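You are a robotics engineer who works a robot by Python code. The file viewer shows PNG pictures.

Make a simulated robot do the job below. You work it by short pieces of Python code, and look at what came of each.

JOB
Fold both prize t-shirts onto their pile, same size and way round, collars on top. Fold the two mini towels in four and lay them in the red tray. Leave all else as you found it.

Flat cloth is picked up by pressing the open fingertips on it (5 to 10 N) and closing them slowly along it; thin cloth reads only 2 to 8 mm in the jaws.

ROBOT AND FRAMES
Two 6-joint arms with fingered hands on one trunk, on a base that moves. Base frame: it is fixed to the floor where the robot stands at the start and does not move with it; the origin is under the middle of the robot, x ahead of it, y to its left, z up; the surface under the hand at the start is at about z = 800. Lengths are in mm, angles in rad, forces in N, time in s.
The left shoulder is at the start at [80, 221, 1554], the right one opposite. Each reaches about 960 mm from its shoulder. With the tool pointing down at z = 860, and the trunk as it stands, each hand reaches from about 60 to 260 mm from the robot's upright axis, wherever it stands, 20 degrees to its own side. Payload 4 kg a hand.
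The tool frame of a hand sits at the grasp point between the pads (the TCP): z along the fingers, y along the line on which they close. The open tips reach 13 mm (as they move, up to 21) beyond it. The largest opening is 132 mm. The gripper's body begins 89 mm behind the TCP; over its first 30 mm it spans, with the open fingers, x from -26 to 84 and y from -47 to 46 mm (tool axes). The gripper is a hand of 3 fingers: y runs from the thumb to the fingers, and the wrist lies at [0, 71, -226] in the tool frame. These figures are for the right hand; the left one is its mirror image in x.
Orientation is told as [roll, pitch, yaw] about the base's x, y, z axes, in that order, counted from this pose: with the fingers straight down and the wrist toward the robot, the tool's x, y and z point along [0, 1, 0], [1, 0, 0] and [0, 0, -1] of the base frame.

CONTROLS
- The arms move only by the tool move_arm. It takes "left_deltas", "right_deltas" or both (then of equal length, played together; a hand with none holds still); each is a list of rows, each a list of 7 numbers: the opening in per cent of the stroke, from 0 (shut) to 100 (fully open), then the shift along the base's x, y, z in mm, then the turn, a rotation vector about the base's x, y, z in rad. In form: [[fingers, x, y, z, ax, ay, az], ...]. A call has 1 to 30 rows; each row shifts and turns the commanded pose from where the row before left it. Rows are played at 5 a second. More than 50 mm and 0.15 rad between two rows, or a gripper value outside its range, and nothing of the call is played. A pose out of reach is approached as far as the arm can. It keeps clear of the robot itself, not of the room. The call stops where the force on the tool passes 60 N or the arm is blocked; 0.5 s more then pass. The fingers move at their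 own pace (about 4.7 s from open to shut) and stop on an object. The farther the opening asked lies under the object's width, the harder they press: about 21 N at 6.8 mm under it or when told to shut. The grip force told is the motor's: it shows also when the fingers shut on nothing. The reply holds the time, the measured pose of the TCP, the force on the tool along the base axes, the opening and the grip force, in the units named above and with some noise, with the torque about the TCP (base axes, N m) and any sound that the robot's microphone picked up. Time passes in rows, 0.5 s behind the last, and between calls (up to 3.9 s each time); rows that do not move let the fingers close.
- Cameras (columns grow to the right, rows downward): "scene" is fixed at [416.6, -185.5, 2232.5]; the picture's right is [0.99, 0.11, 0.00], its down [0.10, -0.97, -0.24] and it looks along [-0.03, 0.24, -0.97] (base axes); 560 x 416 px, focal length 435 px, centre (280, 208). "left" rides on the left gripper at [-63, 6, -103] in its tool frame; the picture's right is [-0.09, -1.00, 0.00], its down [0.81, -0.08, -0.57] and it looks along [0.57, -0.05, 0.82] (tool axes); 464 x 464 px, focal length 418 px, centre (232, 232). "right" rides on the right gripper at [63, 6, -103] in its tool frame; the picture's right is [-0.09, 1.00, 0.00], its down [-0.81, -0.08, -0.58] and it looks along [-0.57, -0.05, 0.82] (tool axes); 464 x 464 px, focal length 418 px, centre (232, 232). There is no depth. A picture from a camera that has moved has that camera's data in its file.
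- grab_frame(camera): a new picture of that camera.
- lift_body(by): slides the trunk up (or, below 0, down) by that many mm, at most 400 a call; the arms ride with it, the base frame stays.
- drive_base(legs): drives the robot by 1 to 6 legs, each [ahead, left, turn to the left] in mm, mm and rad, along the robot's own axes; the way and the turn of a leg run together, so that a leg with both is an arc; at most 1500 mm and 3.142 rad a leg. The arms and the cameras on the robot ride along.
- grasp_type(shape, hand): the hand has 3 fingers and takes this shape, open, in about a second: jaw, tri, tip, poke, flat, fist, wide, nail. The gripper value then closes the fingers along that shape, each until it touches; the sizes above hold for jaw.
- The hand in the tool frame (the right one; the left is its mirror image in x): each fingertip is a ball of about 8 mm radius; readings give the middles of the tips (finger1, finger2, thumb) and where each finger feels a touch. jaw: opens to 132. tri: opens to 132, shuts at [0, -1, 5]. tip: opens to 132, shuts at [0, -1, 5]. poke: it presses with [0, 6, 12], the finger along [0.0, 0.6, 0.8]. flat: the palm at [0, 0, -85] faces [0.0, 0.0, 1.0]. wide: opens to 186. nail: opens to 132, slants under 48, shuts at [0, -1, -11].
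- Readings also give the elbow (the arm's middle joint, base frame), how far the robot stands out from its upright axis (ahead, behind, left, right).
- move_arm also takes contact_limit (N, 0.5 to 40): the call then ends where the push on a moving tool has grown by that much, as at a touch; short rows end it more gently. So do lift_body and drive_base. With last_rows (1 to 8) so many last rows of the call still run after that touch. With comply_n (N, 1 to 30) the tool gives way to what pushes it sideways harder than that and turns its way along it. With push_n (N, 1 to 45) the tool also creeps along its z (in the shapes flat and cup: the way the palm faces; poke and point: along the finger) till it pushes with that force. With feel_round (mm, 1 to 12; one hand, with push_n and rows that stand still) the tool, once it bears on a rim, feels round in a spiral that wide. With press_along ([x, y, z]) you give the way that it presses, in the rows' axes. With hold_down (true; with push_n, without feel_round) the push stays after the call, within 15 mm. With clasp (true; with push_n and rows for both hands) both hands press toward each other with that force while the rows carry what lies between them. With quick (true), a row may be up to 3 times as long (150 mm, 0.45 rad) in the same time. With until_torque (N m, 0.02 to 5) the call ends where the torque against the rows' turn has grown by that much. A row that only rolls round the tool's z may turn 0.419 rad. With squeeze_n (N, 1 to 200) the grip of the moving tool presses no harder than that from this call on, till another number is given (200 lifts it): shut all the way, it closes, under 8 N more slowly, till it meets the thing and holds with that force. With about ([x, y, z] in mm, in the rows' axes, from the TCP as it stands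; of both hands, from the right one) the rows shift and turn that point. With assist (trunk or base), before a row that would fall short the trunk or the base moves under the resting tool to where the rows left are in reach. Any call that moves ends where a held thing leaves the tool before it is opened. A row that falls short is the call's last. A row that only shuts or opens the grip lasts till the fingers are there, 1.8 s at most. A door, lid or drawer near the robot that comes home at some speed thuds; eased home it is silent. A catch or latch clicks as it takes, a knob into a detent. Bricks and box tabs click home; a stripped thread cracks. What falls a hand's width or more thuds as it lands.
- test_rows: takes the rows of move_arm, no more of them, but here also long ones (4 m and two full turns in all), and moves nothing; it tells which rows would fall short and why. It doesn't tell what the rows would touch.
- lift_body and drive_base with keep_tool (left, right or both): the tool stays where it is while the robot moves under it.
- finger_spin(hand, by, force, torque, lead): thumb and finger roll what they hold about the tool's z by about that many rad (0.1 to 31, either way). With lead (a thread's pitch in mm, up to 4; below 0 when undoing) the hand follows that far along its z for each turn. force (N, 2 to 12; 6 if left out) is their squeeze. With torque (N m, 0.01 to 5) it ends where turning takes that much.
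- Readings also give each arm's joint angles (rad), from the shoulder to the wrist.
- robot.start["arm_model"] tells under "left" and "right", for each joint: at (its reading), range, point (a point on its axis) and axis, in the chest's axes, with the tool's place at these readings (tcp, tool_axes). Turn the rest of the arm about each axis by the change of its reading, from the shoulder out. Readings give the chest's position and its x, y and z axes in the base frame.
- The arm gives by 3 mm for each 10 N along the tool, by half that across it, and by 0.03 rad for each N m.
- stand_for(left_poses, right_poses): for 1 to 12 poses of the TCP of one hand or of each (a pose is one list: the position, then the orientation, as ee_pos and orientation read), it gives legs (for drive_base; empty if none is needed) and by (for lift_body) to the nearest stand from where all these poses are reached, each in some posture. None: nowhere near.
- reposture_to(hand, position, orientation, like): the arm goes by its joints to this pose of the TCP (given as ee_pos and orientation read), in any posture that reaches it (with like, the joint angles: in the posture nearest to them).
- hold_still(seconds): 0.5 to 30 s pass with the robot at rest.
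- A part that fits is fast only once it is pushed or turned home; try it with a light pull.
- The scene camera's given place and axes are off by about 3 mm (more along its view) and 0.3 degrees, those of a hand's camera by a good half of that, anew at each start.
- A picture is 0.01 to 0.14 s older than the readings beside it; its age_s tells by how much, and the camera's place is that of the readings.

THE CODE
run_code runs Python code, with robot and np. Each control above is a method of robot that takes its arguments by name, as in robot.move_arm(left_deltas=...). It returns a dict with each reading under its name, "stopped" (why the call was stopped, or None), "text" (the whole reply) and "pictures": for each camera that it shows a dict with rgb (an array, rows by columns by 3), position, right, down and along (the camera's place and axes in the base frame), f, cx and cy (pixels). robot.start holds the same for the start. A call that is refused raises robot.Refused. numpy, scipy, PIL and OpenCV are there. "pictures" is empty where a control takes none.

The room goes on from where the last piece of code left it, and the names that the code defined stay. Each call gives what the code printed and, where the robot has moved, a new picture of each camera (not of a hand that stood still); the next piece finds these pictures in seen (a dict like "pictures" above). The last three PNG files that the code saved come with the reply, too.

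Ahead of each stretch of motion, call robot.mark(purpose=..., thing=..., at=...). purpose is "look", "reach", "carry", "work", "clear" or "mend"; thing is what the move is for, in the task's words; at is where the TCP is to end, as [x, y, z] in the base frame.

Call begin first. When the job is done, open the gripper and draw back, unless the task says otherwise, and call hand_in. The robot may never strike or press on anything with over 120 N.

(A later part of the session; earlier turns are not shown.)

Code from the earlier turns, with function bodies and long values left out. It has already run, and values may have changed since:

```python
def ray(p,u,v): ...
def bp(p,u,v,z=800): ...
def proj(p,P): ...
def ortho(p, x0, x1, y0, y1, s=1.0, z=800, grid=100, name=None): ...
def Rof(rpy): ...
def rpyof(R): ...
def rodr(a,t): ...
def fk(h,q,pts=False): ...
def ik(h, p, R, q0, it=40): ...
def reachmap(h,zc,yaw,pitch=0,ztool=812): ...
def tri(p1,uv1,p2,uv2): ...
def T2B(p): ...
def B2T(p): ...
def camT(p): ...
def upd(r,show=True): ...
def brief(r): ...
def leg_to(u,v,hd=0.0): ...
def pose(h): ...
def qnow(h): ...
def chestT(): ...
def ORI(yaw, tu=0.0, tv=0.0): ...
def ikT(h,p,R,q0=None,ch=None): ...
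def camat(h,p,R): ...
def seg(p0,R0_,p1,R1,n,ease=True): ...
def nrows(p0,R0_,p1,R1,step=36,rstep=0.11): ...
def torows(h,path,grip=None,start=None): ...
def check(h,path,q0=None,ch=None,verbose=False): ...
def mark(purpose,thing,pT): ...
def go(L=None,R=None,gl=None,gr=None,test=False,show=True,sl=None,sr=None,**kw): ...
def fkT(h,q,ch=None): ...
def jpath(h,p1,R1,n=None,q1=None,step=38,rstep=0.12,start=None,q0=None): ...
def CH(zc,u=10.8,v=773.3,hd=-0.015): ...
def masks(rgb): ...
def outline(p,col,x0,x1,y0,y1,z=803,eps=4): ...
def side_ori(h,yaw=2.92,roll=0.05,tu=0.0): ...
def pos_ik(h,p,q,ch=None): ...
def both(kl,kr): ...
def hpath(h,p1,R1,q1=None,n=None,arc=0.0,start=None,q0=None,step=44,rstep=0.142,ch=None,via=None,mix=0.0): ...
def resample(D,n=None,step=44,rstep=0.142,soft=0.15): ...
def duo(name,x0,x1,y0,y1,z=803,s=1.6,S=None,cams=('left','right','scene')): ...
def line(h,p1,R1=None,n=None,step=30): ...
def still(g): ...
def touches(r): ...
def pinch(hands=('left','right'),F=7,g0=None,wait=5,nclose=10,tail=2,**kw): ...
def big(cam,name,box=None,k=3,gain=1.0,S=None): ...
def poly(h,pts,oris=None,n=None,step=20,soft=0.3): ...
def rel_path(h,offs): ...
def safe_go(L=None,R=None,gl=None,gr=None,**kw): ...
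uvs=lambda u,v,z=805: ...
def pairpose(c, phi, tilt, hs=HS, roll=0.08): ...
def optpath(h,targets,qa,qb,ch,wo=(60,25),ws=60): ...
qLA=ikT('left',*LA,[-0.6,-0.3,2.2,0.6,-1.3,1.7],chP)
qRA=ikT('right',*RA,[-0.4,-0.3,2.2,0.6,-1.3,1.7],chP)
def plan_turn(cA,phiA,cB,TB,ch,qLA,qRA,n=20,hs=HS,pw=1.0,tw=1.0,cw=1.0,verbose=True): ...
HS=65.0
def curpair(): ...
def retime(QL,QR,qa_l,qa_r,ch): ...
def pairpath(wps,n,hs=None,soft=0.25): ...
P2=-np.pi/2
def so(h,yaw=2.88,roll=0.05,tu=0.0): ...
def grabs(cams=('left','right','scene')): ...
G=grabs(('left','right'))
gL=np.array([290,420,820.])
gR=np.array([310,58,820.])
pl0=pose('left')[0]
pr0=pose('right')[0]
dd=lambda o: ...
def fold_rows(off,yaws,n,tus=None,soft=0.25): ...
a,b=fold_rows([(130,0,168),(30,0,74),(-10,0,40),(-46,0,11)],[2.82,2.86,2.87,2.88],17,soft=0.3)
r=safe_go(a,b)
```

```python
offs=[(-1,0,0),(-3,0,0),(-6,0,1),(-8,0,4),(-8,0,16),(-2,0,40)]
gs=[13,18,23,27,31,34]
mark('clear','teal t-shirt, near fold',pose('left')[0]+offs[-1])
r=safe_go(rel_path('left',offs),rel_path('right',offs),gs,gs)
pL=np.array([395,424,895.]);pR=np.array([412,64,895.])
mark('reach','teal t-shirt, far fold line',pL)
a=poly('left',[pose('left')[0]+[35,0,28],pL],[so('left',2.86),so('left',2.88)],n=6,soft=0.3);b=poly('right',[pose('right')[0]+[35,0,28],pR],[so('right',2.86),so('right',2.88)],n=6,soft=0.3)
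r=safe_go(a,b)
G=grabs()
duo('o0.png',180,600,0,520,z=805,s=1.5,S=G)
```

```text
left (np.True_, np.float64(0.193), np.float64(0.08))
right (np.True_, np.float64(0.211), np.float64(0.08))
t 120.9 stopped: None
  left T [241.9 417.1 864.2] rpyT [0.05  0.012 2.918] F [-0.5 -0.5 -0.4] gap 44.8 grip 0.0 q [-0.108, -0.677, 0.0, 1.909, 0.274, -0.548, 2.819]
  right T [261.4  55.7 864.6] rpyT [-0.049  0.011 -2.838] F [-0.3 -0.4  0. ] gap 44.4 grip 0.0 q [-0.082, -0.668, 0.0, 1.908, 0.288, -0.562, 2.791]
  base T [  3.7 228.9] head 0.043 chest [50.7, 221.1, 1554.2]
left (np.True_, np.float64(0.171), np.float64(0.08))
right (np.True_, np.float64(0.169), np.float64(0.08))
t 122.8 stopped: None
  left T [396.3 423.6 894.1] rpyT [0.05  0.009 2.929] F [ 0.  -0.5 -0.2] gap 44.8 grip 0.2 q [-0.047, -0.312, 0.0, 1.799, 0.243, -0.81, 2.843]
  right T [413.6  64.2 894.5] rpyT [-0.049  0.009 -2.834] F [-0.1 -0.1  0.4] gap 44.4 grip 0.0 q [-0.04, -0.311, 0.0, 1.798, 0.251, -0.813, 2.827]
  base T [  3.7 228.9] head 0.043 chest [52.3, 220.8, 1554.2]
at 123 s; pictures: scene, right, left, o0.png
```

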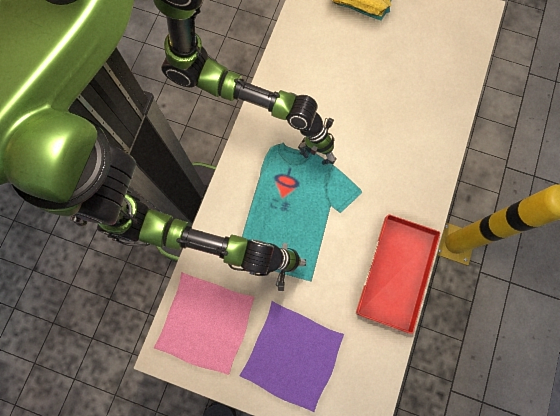

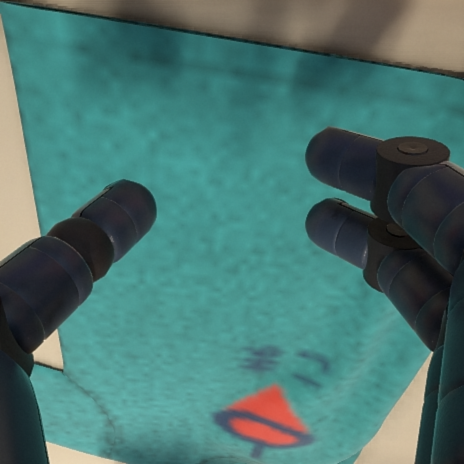

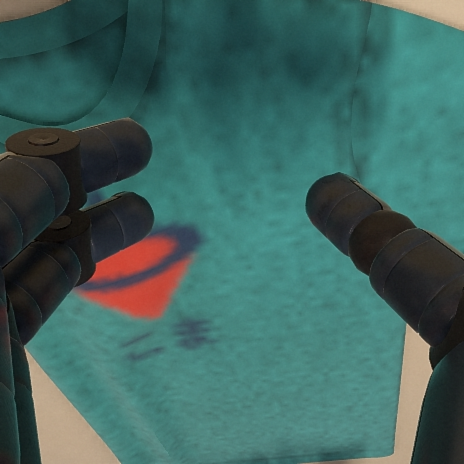

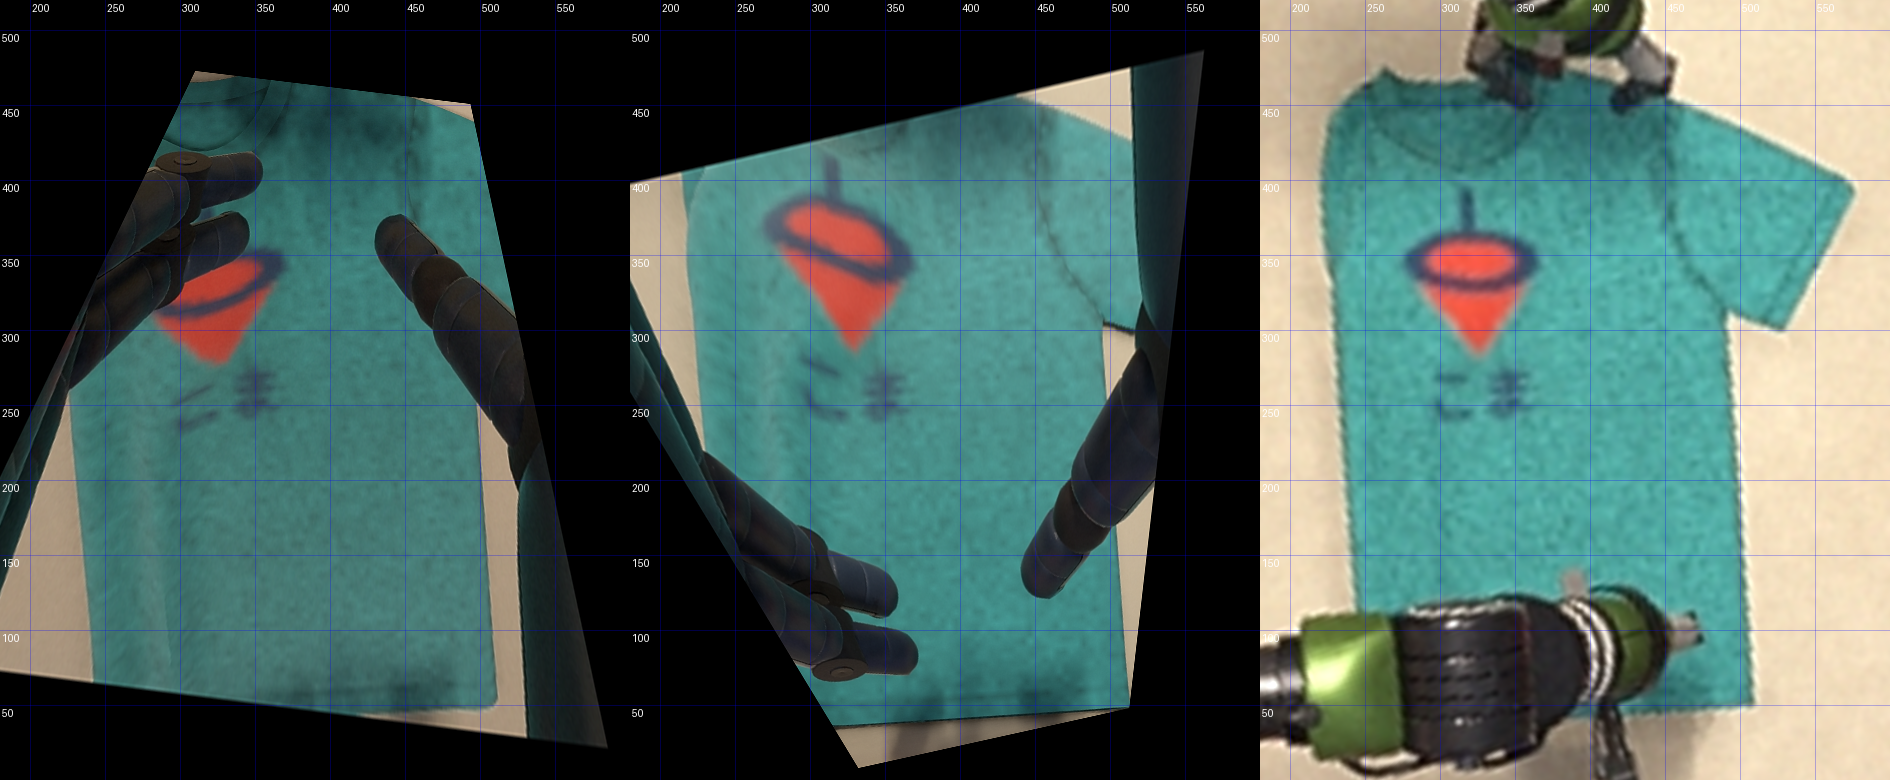

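```python
gL=np.array([400,428,820.5]);gR=np.array([429,70,820.5])
r=safe_go(line('left',gL,so('left',2.95),4),line('right',gR,so('right',2.92),4))
r=pinch(wait=4,nclose=9,tail=1)
assert min(r['left_finger_gap'],r['right_finger_gap'])>6.5
pl0=pose('left')[0];pr0=pose('right')[0]
dd=lambda o: np.array([o[0],0.075*o[0],o[2]])
a,b=fold_rows([(0,0,12),(-10,0,42),(-35,0,85),(-75,0,130),(-120,0,166),(-158,0,182),(-178,0,174),(-188,0,154)],[2.93,2.92,2.9,2.88,2.86,2.85,2.85,2.85],17,tus=[0,0,-0.03,-0.1,-0.2,-0.3,-0.36,-0.4])
mark('work','teal t-shirt, fold far side under',a[-1][0])
r=safe_go(a,b)
```

```text
left (np.True_, np.float64(0.141), np.float64(0.09))
right (np.True_, np.float64(0.149), np.float64(0.09))
t 124.3 stopped: None
  left T [400.  427.9 820.5] rpyT [0.049 0.012 2.992] F [-0.6  0.1  0.1] gap 44.8 grip 0.1 q [-0.049, -0.251, 0.0, 1.525, 0.239, -0.585, 2.862]
  right T [428.4  69.8 820.6] rpyT [-0.051  0.012 -2.883] F [-0.   0.2  0.6] gap 44.4 grip 0.1 q [-0.068, -0.216, 0.0, 1.496, 0.243, -0.592, 2.861]
  base T [  3.7 228.9] head 0.043 chest [52.2, 220.8, 1554.2]
t 129.6 stopped: None
  left T [400.2 427.8 813.1] rpyT [0.045 0.014 2.992] F [-1.5  0.3  7.3] gap 8.6 grip 21.1 q [-0.051, -0.241, 0.0, 1.492, 0.243, -0.56, 2.855]
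  right T [428.6  70.2 813.2] rpyT [-0.049  0.014 -2.883] F [ 0.6 -0.6  5.8] gap 7.6 grip 20.7 q [-0.07, -0.208, 0.0, 1.463, 0.246, -0.565, 2.854]
  base T [  3.7 228.9] head 0.043 chest [51.1, 220.8, 1554.3]
    left_fingertips: [[-11.6, 6.7, 2.4], [12.4, 5.8, 3.6], [0.3, -7.2, 0.9]]
    right_fingertips: [[12.2, 5.9, 2.1], [-12.1, 5.7, 2.7], [-0.2, -7.4, 1.1]]
left (np.True_, np.float64(0.051), np.float64(0.07))
right (np.True_, np.float64(0.059), np.float64(0.07))
t 133.5 stopped: None
  left T [211.6 413.8 964.6] rpyT [ 0.176 -0.37   2.861] F [-0.3 -0.1  0.7] gap 7.8 grip 21.2 q [-0.063, -0.586, 0.0, 2.199, 0.223, -1.326, 2.948]
  right T [239.7  56.5 964.8] rpyT [-0.166 -0.37  -2.778] F [-0.5  0.7 -0.3] gap 6.2 grip 20.9 q [-0.051, -0.553, 0.0, 2.183, 0.216, -1.344, 2.941]
  base T [  3.7 228.9] head 0.043 chest [51.3, 221.0, 1554.2]
at 134 s; pictures: scene, right, left
```

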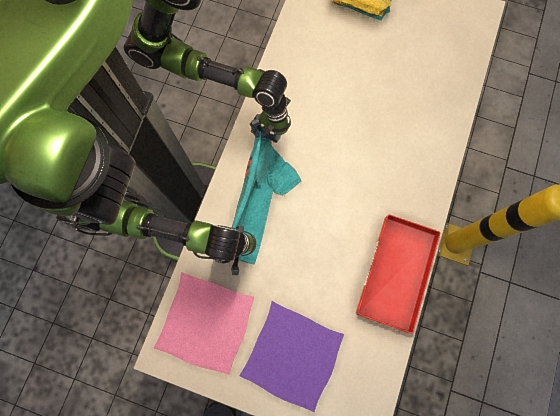

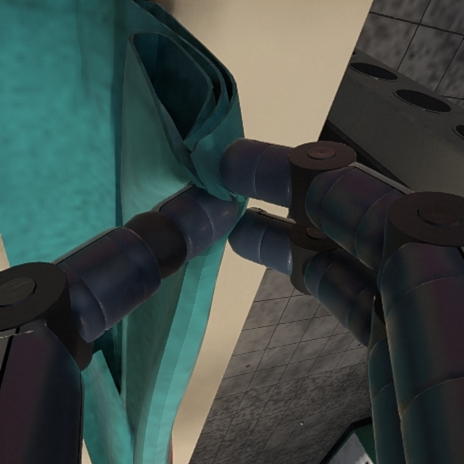

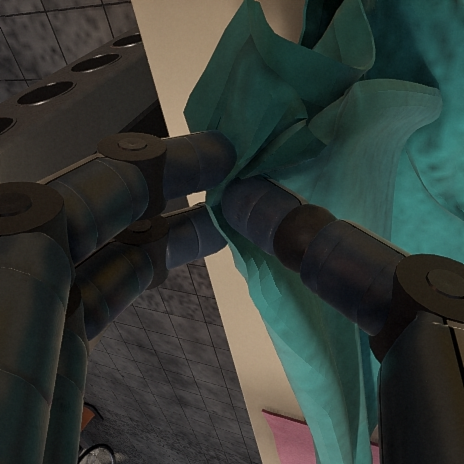

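```python
big('left','o1.png',gain=1.5)
ortho(camT(seen['scene']),130,480,0,560,2.4,z=805,name='o2.png',grid=50)
cl=camT(seen['left'])
for z in (805,815,825): print(bp(cl,441,100,z))
```

```text
[266.00097209 375.87837601 805.        ]
[265.75830332 380.23711745 815.        ]
[265.51563455 384.59585888 825.        ]
at 134 s; pictures: o1.png, o2.png
```

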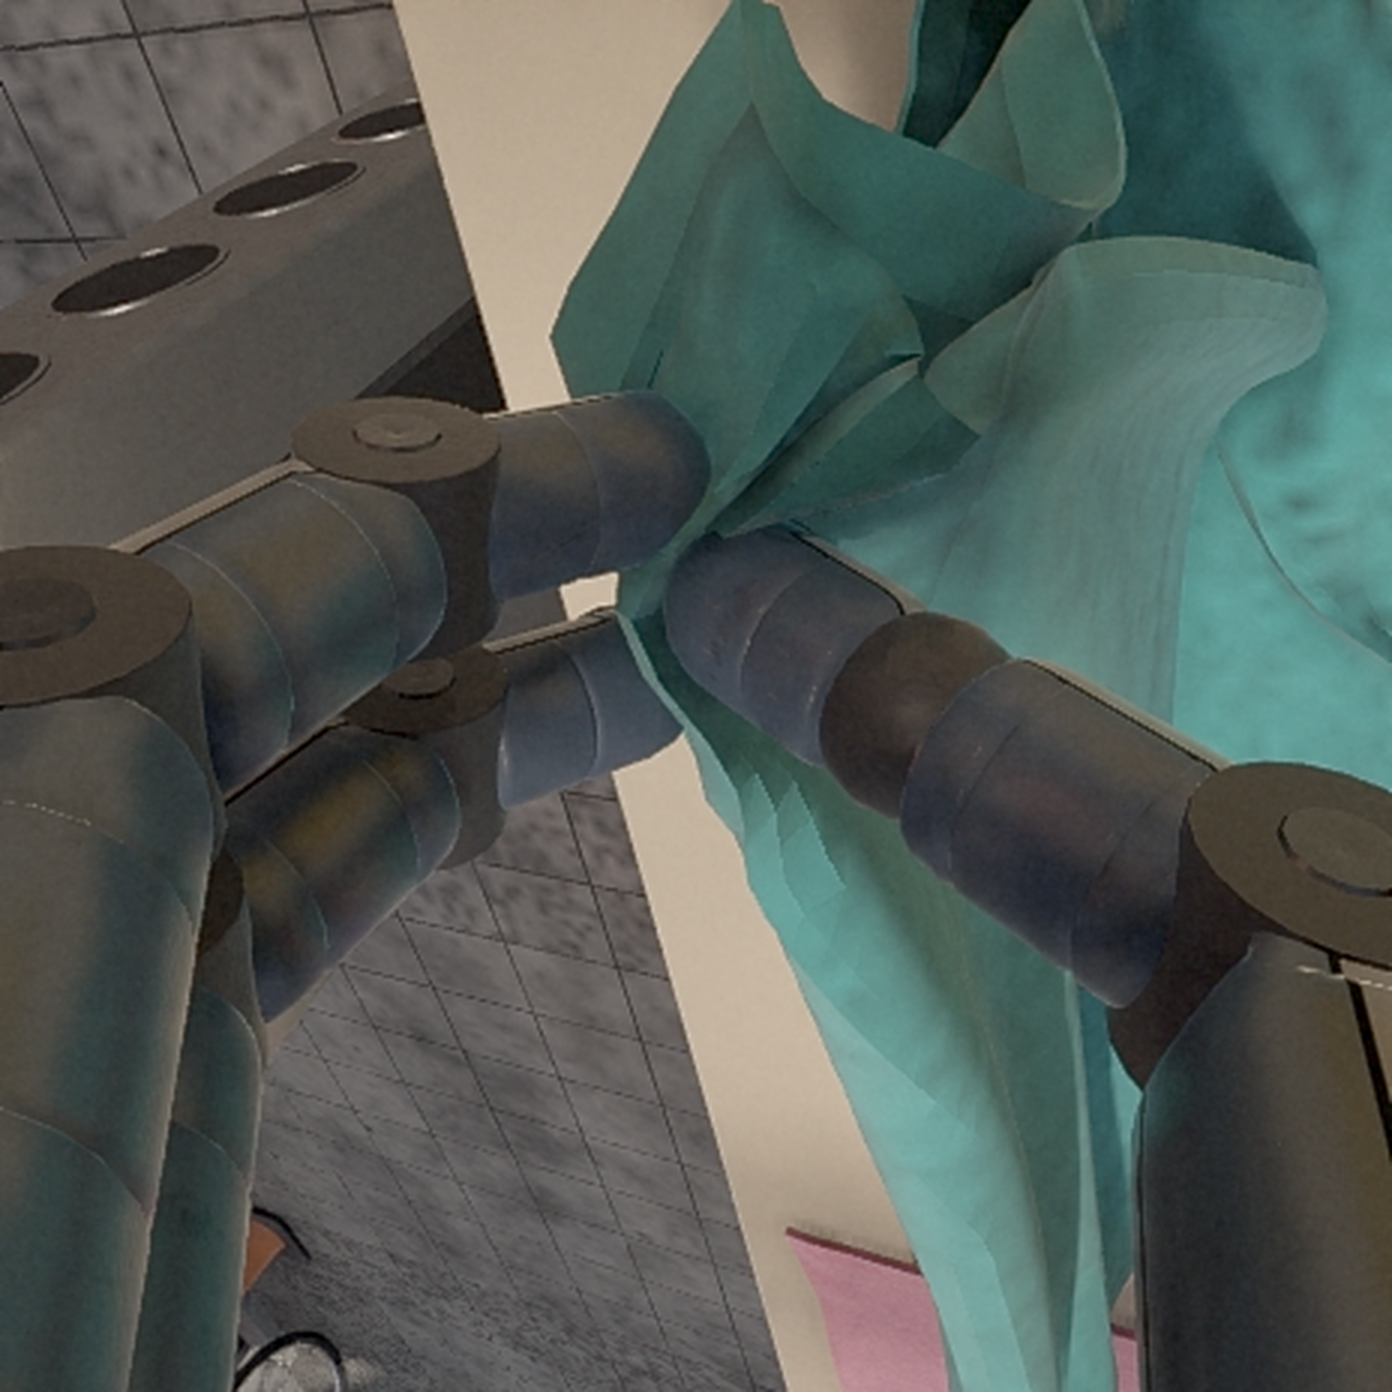

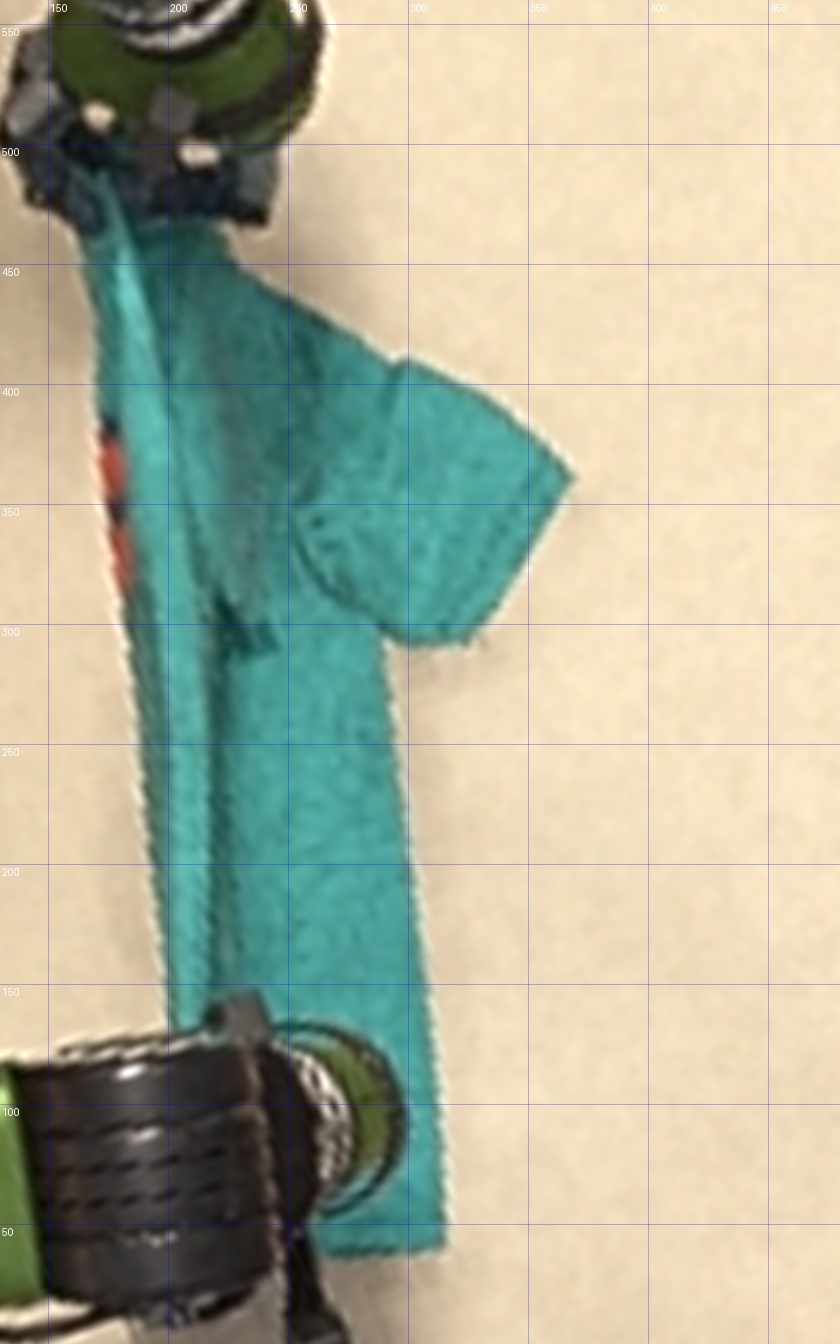

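```python
a,b=fold_rows([(-160,0,147),(-125,0,135),(-85,0,108),(-45,0,70),(-13,0,35),(6,0,13)],[2.85,2.85,2.85,2.86,2.87,2.87],16,tus=[-0.36,-0.3,-0.3,-0.3,-0.33,-0.35])
mark('work','teal t-shirt, fold far side under',a[-1][0])
r=safe_go(a,b)
G=grabs()
duo('o0.png',180,520,0,520,z=812,s=1.8,S=G)
```

```text
left (np.True_, np.float64(0.062), np.float64(0.07))
right (np.True_, np.float64(0.064), np.float64(0.07))
t 138.2 stopped: None
  left T [406.9 428.3 825.6] rpyT [ 0.141 -0.321  2.889] F [-0.4 -0.4  0.5] gap 7.8 grip 21.6 q [-0.023, -0.037, 0.0, 1.37, 0.244, -1.004, 2.84]
  right T [435.1  70.5 826.6] rpyT [-0.148 -0.319 -2.799] F [-0.4  0.6 -0.2] gap 6.2 grip 21.0 q [-0.04, -0.002, 0.0, 1.335, 0.246, -1.0, 2.859]
  base T [  3.7 228.9] head 0.043 chest [54.0, 220.5, 1554.2]
at 138 s; pictures: scene, right, left, o0.png
```

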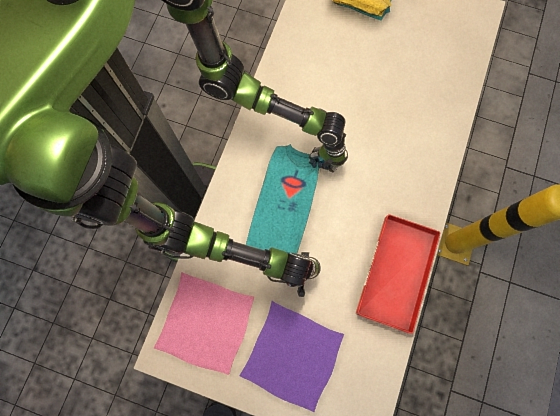

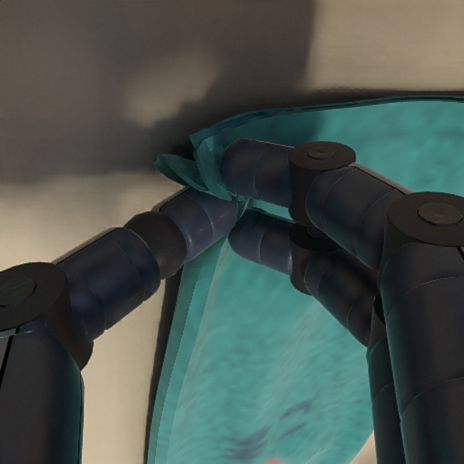

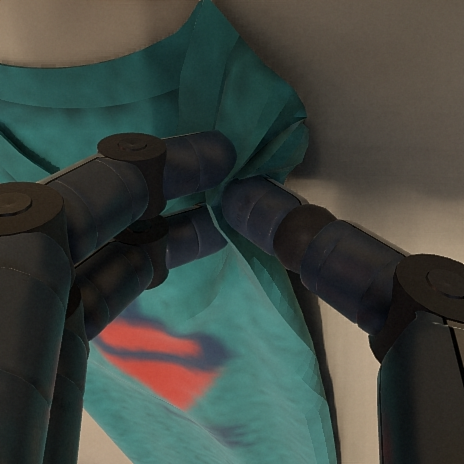

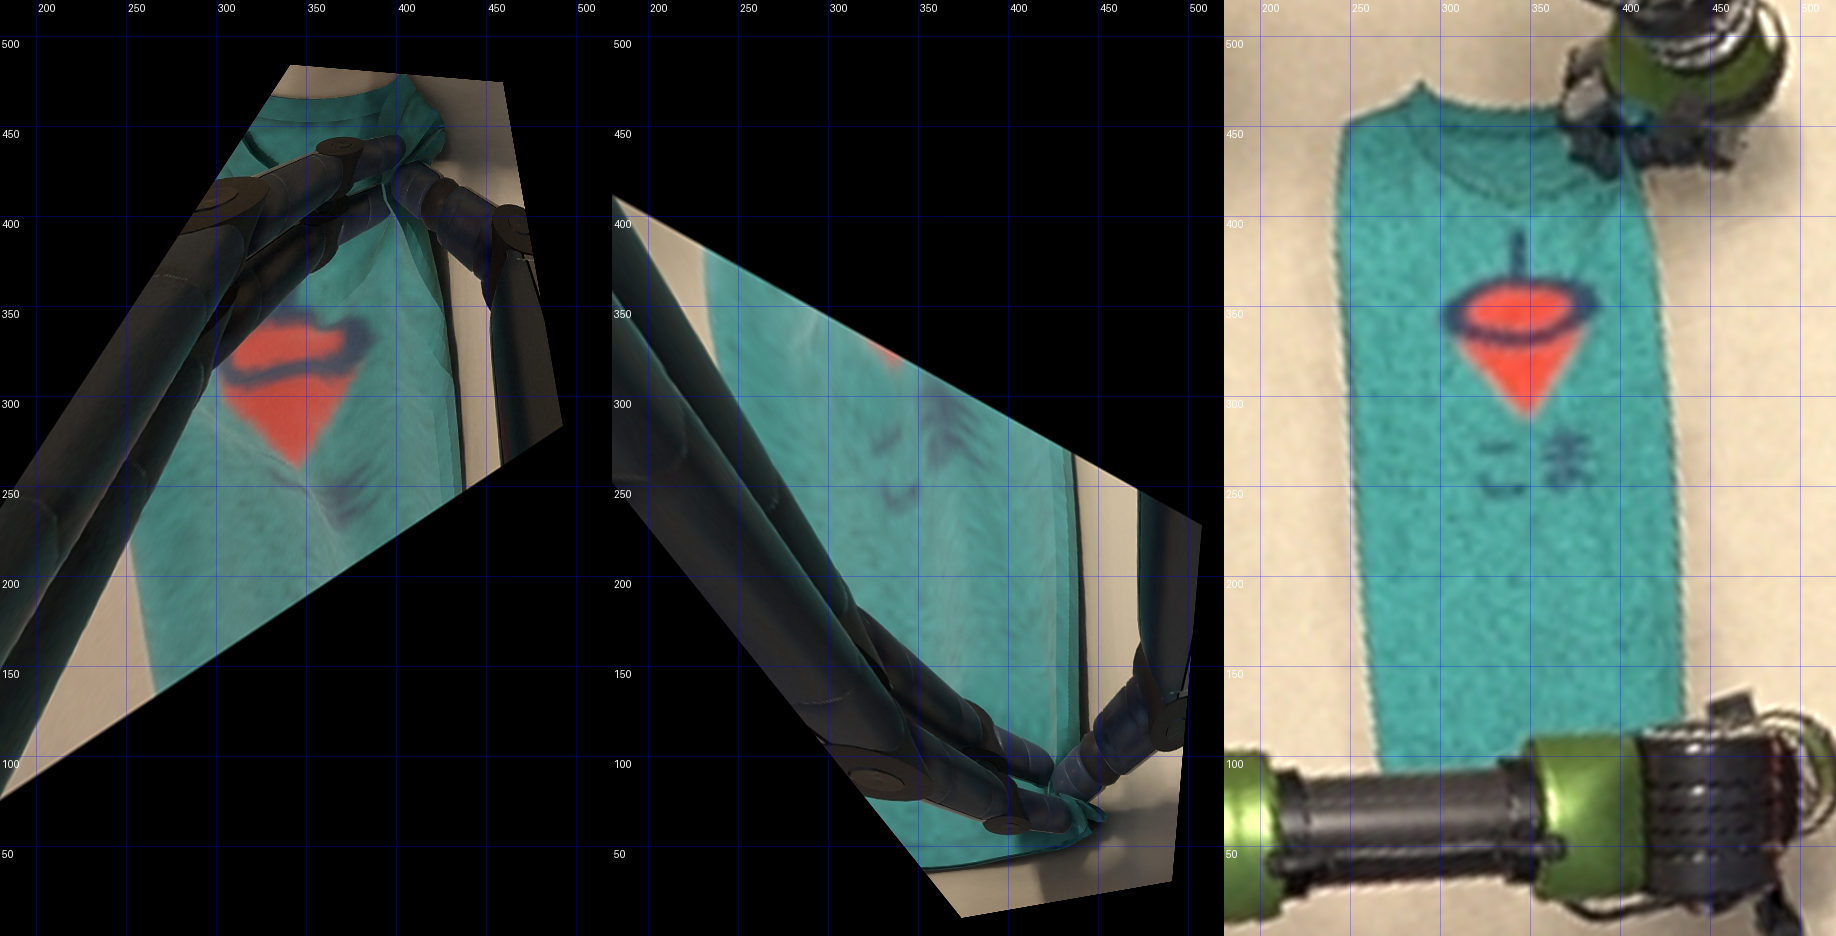

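```python
offs=[(1,0,1),(3,0,2),(5,0,4),(7,0,8),(8,0,22),(6,0,48)]
gs=[11,16,21,26,30,34]
mark('clear','teal t-shirt, far fold',pose('left')[0]+offs[-1])
r=safe_go(rel_path('left',offs),rel_path('right',offs),gs,gs)
(Lh,Rh)=pairpose([346,245,905],0.07,0,HS)
a,b=both(dict(p1=Lh[0],R1=Lh[1],q1=qLA[0],arc=10),dict(p1=Rh[0],R1=Rh[1],q1=qRA[0],arc=10));n=len(a);print(n)
gg=np.linspace(34,46,n+1)[1:]
mark('reach','teal t-shirt, middle line',Lh[0])
r=safe_go(a,b,gg,gg)
G=grabs()
duo('o0.png',200,520,0,520,z=816,s=1.9,S=G)
```

```text
left (np.True_, np.float64(0.124), np.float64(0.1))
right (np.True_, np.float64(0.106), np.float64(0.1))
t 140.6 stopped: None
  left T [411.8 428.3 873.5] rpyT [ 0.141 -0.319  2.889] F [-0.4 -0.1  0.3] gap 44.4 grip 0.1 q [-0.024, -0.059, 0.0, 1.539, 0.225, -1.145, 2.88]
  right T [440.1  71.  874.3] rpyT [-0.148 -0.319 -2.799] F [-0.5  0.6 -0.7] gap 44.2 grip 0.1 q [-0.04, -0.024, 0.0, 1.503, 0.227, -1.141, 2.897]
  base T [  3.7 228.9] head 0.043 chest [53.3, 220.6, 1554.2]
11
left (np.True_, np.float64(0.194), np.float64(0.08))
right (np.True_, np.float64(0.178), np.float64(0.1))
t 143.3 stopped: None
  left T [281.2 240.2 905.4] rpyT [-0.079 -0.004  1.643] F [-0.2 -0.3 -0.6] gap 60.2 grip 0.2 q [-0.691, -0.375, 0.0, 1.88, 0.543, -1.026, 2.089]
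  right T [411.2 250.  904.5] rpyT [-0.082 -0.003 -1.499] F [-0.1  0.2 -0.1] gap 60.0 grip 0.0 q [-0.417, 0.019, 0.0, 1.517, 0.682, -1.358, 1.901]
  base T [  3.7 228.9] head 0.043 chest [52.8, 221.3, 1554.2]
at 143 s; pictures: scene, right, left, o0.png
```

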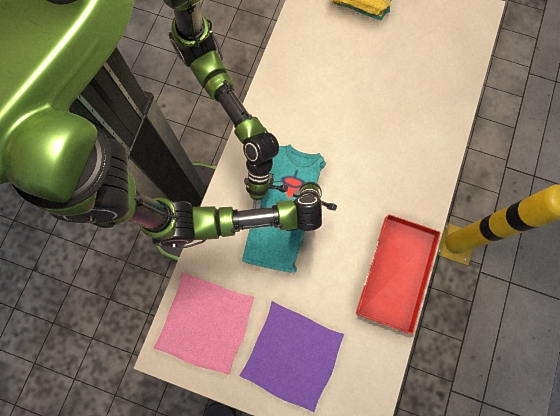

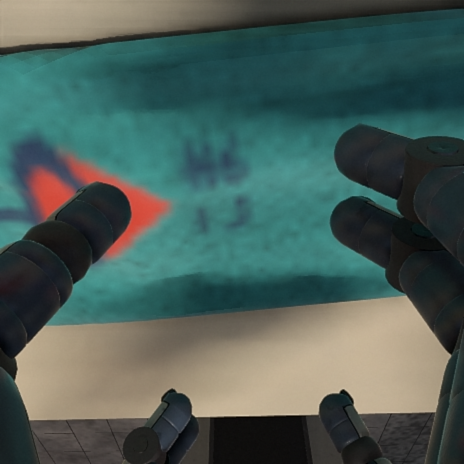

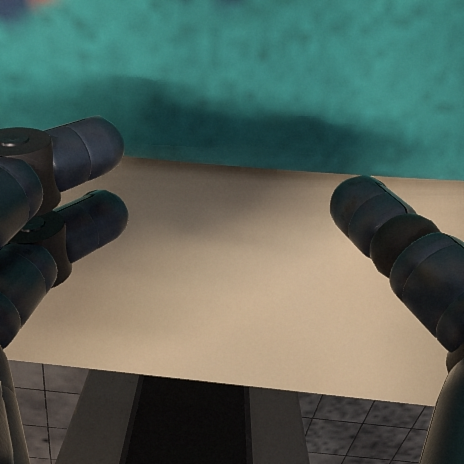

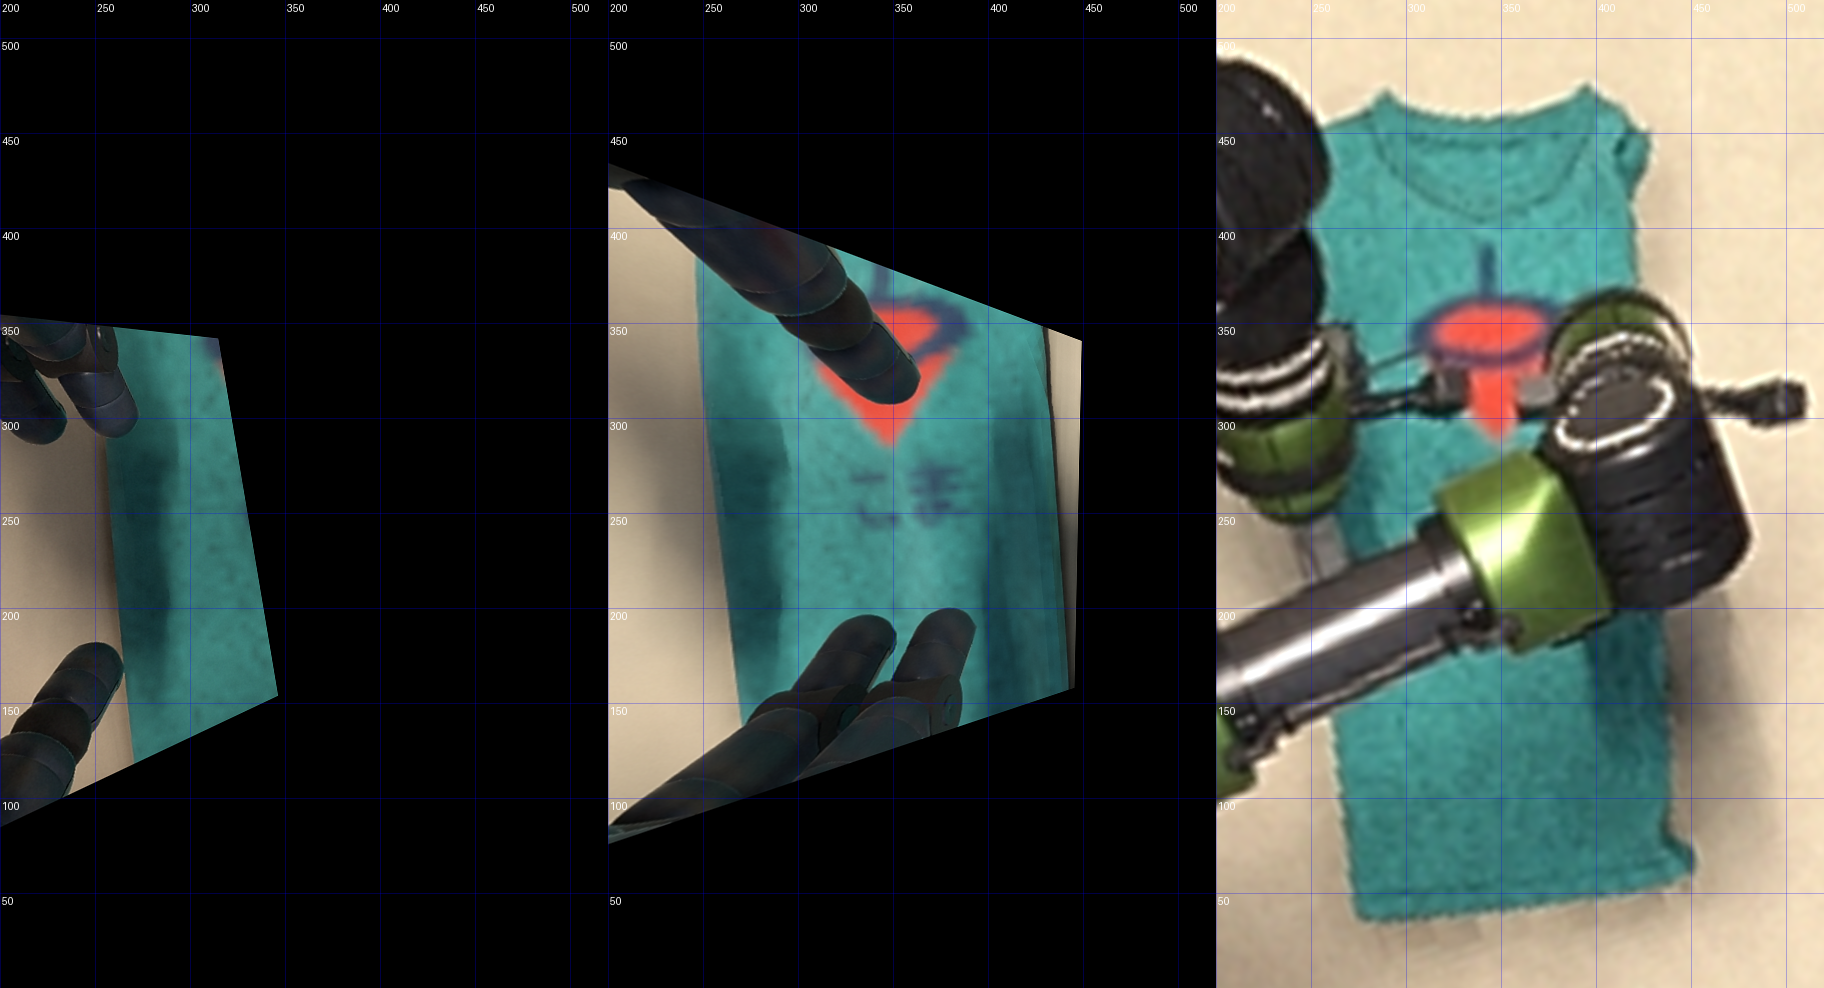

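```python
Lg,Rg=pairpose([347,245,826],0.07,0,HS)
mark('reach','teal t-shirt, middle line',Lg[0])
r=safe_go(line('left',Lg[0],Lg[1],4),line('right',Rg[0],Rg[1],4))
r=pinch(F=8,wait=4,nclose=12,tail=1)
assert min(r['left_finger_gap'],r['right_finger_gap'])>10
Lu,Ru=pairpose([347,245,1085],0.05,0,HS)
mark('work','teal t-shirt, fold in half',Lu[0])
r=safe_go(poly('left',[Lu[0]],[Lu[1]],n=13,soft=0.6),poly('right',[Ru[0]],[Ru[1]],n=13,soft=0.6))
```

```text
left (np.True_, np.float64(0.747), np.float64(0.09))
right (np.True_, np.float64(0.688), np.float64(0.1))
t 144.6 stopped: None
  left T [282.3 240.7 826.2] rpyT [-0.077  0.005  1.635] F [-0.7  0.2 -0.1] gap 60.2 grip 0.0 q [-0.677, -0.316, 0.0, 1.593, 0.654, -0.848, 1.908]
  right T [411.3 248.3 826.2] rpyT [-0.084 -0.002 -1.501] F [-0.1  0.3  0.8] gap 60.0 grip 0.2 q [-0.412, 0.079, 0.0, 1.21, 0.735, -1.171, 1.73]
  base T [  3.7 228.9] head 0.043 chest [52.9, 221.0, 1554.2]
t 152.0 stopped: None
  left T [283.3 240.4 815.6] rpyT [-0.077  0.005  1.635] F [-0.   1.8  8.1] gap 12.4 grip 20.5 q [-0.674, -0.298, 0.0, 1.546, 0.672, -0.827, 1.88]
  right T [411.3 248.9 815.3] rpyT [-0.077 -0.002 -1.501] F [-1.2 -0.9  9. ] gap 14.6 grip 21.1 q [-0.414, 0.093, 0.0, 1.157, 0.747, -1.138, 1.698]
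  base T [  3.7 228.9] head 0.043 chest [51.7, 221.3, 1554.4]
    left_fingertips: [[-12.2, 11.5, 4.0], [11.5, 9.8, 3.2], [0.0, -10.1, 1.6]]
    right_fingertips: [[12.0, 10.8, 2.2], [-12.5, 11.8, 3.7], [0.4, -9.6, 0.6]]
left (np.True_, np.float64(0.201), np.float64(0.09))
right (np.True_, np.float64(0.252), np.float64(0.09))
t 155.1 stopped: None
  left T [ 282.3  242.6 1082. ] rpyT [-0.082 -0.005  1.629] F [-0.5 -0.1 -1. ] gap 12.2 grip 20.9 q [-0.681, -0.333, 0.0, 2.37, 0.469, -1.508, 2.334]
  right T [ 411.6  247.7 1082. ] rpyT [-0.078  0.002 -1.518] F [-0.3  0.3 -0.7] gap 14.4 grip 20.6 q [-0.41, 0.063, 0.0, 1.99, 0.675, -1.751, 2.232]
  base T [  3.7 228.9] head 0.043 chest [53.1, 220.9, 1554.2]
at 155 s; pictures: scene, right, left
```

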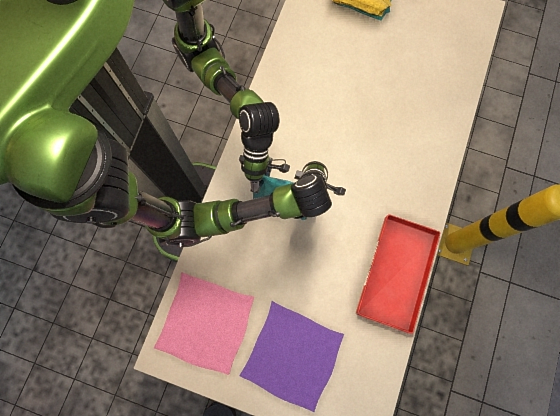

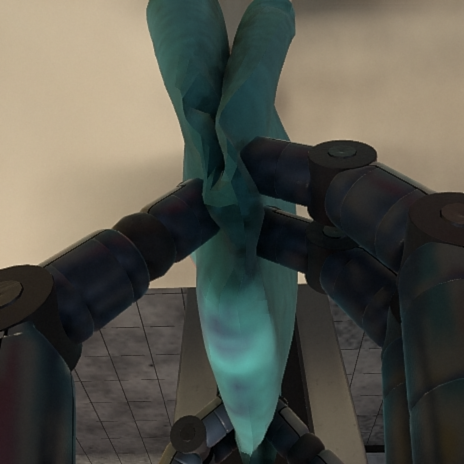

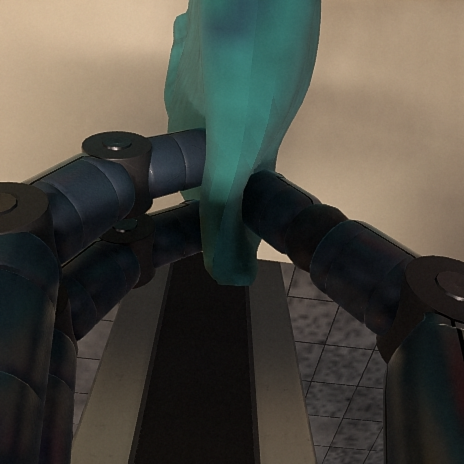

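```python
mark('carry','teal t-shirt to the pile',[440,1216,1110])
r=upd(robot.drive_base(legs=[leg_to(-200,975,0.0)]))
c,phi,hs=curpair();print(c,phi,hs)
ch=chestT()
qa_l=ikT('left',*pose('left'))[0];qa_r=ikT('right',*pose('right'))[0]
PL,PR,QL,QR=plan_turn(c,phi,np.array([438,1151,1108.]),0.8,ch,qa_l,qa_r,n=22,hs=HS,tw=0.7,cw=1.0,verbose=False)
a,b=retime(QL,QR,qa_l,qa_r,ch)
print([np.round((x[0]+y[0])/2).tolist() for x,y in zip(a,b)][::3])
r=safe_go(a,b)
G=grabs(('scene',));big('scene','o0.png',box=(320,0,430,50),k=12,gain=1.1,S=G)
```

```text
t 159.5 stopped: None
  left T [  67.2  975.9 1082. ] rpyT [-0.082 -0.002  1.602] F [-0.5 -0.  -0.8] gap 12.2 grip 20.6 q [-0.682, -0.33, 0.0, 2.368, 0.468, -1.508, 2.335]
  right T [ 195.9  977.9 1081.8] rpyT [-0.08   0.    -1.553] F [-0.4  0.3 -0.2] gap 14.4 grip 20.9 q [-0.408, 0.061, 0.0, 1.991, 0.675, -1.747, 2.236]
  base T [-214.4  964.7] head 0.015 chest [15.0, 993.4, 1554.2]
[ 131.52730818  976.8702228  1081.9       ] 0.015583770825250939 64.37961633933526
q5 at crossing -0.08 0.076
[[143.0, 983.0, 1083.0], [181.0, 1005.0, 1086.0], [223.0, 1029.0, 1090.0], [269.0, 1055.0, 1094.0], [315.0, 1081.0, 1097.0], [361.0, 1107.0, 1101.0], [402.0, 1131.0, 1105.0], [438.0, 1151.0, 1108.0]]
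left (np.True_, np.float64(0.072), np.float64(0.14))
right (np.True_, np.float64(0.315), np.float64(0.16))
t 166.5 stopped: None
  left T [ 437.5 1213.9 1107.9] rpyT [-0.084 -0.801  0.002] F [ 0.4 -1.2 -1.9] gap 12.2 grip 20.8 q [0.079, 0.279, 0.0, 1.733, 0.079, -1.916, -0.12]
  right T [ 437.8 1083.6 1108. ] rpyT [-0.077  0.805 -3.141] F [-0.3  0.1 -0.8] gap 12.6 grip 20.9 q [-0.712, 0.267, 0.0, 1.449, 1.847, 0.702, 1.319]
  base T [-215.8  964.9] head 0.017 chest [16.4, 989.5, 1554.2]
at 167 s; pictures: scene, right, left, o0.png
```

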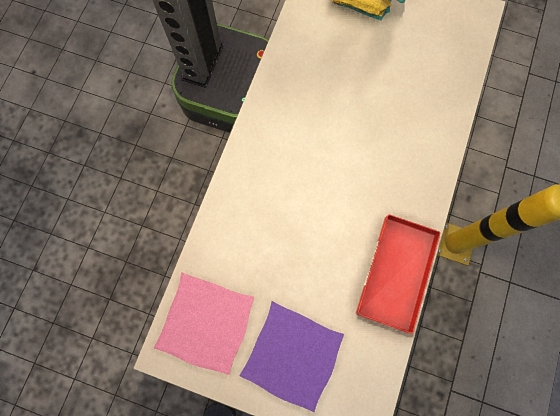

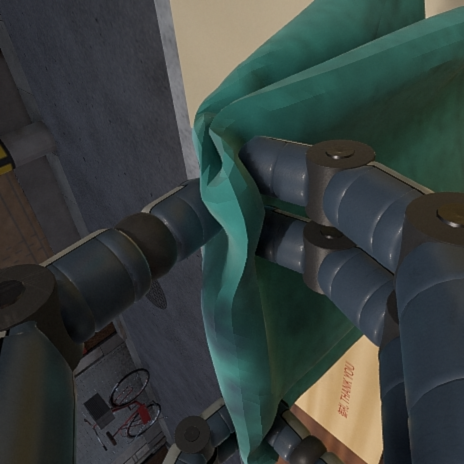

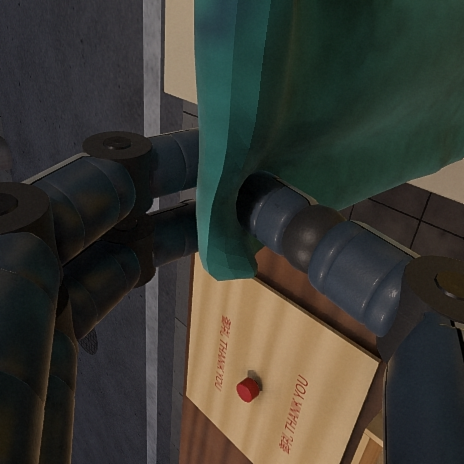

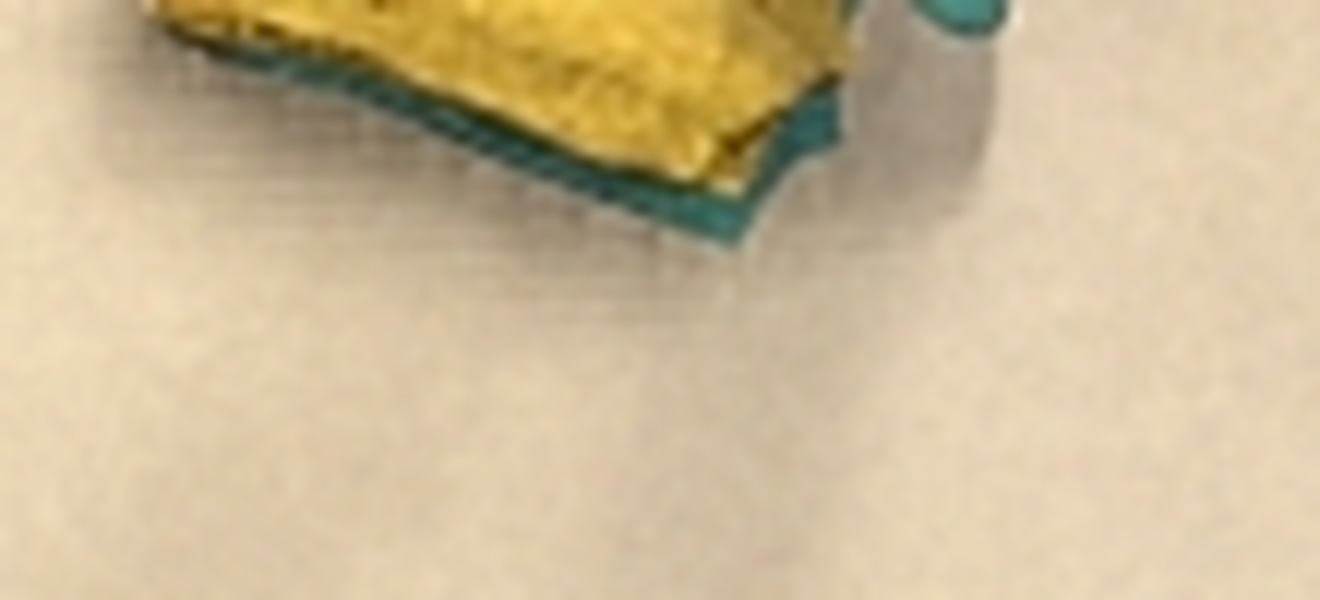

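```python
a,b=pairpath([((437,1150,1075),P2,0.79),((429,1150,1051),P2,0.78),((377,1150,1007),P2,0.75),((327,1150,960),P2,0.72),((293,1150,921),P2,0.7),((272,1150,895),P2,0.7)],18,soft=0.35)
mark('carry','teal t-shirt onto the pile',a[-1][0])
r=safe_go(a,b)
G=grabs(('scene','right'));big('scene','o0.png',box=(320,0,430,50),k=12,gain=1.1,S=G);big('right','o1.png',gain=1.3,S=G)
```

```text
left (np.True_, np.float64(0.124), np.float64(0.04))
right (np.True_, np.float64(0.888), np.float64(0.05))
t 171.4 stopped: None
  left T [ 272.4 1215.3  895. ] rpyT [-0.077 -0.703  0.002] F [ 0.8 -0.9 -1.7] gap 12.2 grip 21.5 q [0.12, -0.141, 0.0, 1.634, 0.059, -1.496, -0.19]
  right T [ 272.6 1085.7  894.3] rpyT [-0.079  0.696 -3.14 ] F [-0.1 -0.2  0.4] gap 12.0 grip 20.8 q [-0.984, 0.108, 0.0, 1.077, 1.496, 0.922, 1.988]
  base T [-215.7  964.9] head 0.017 chest [15.5, 990.1, 1554.2]
at 172 s; pictures: scene, right, left, o0.png, o1.png
```

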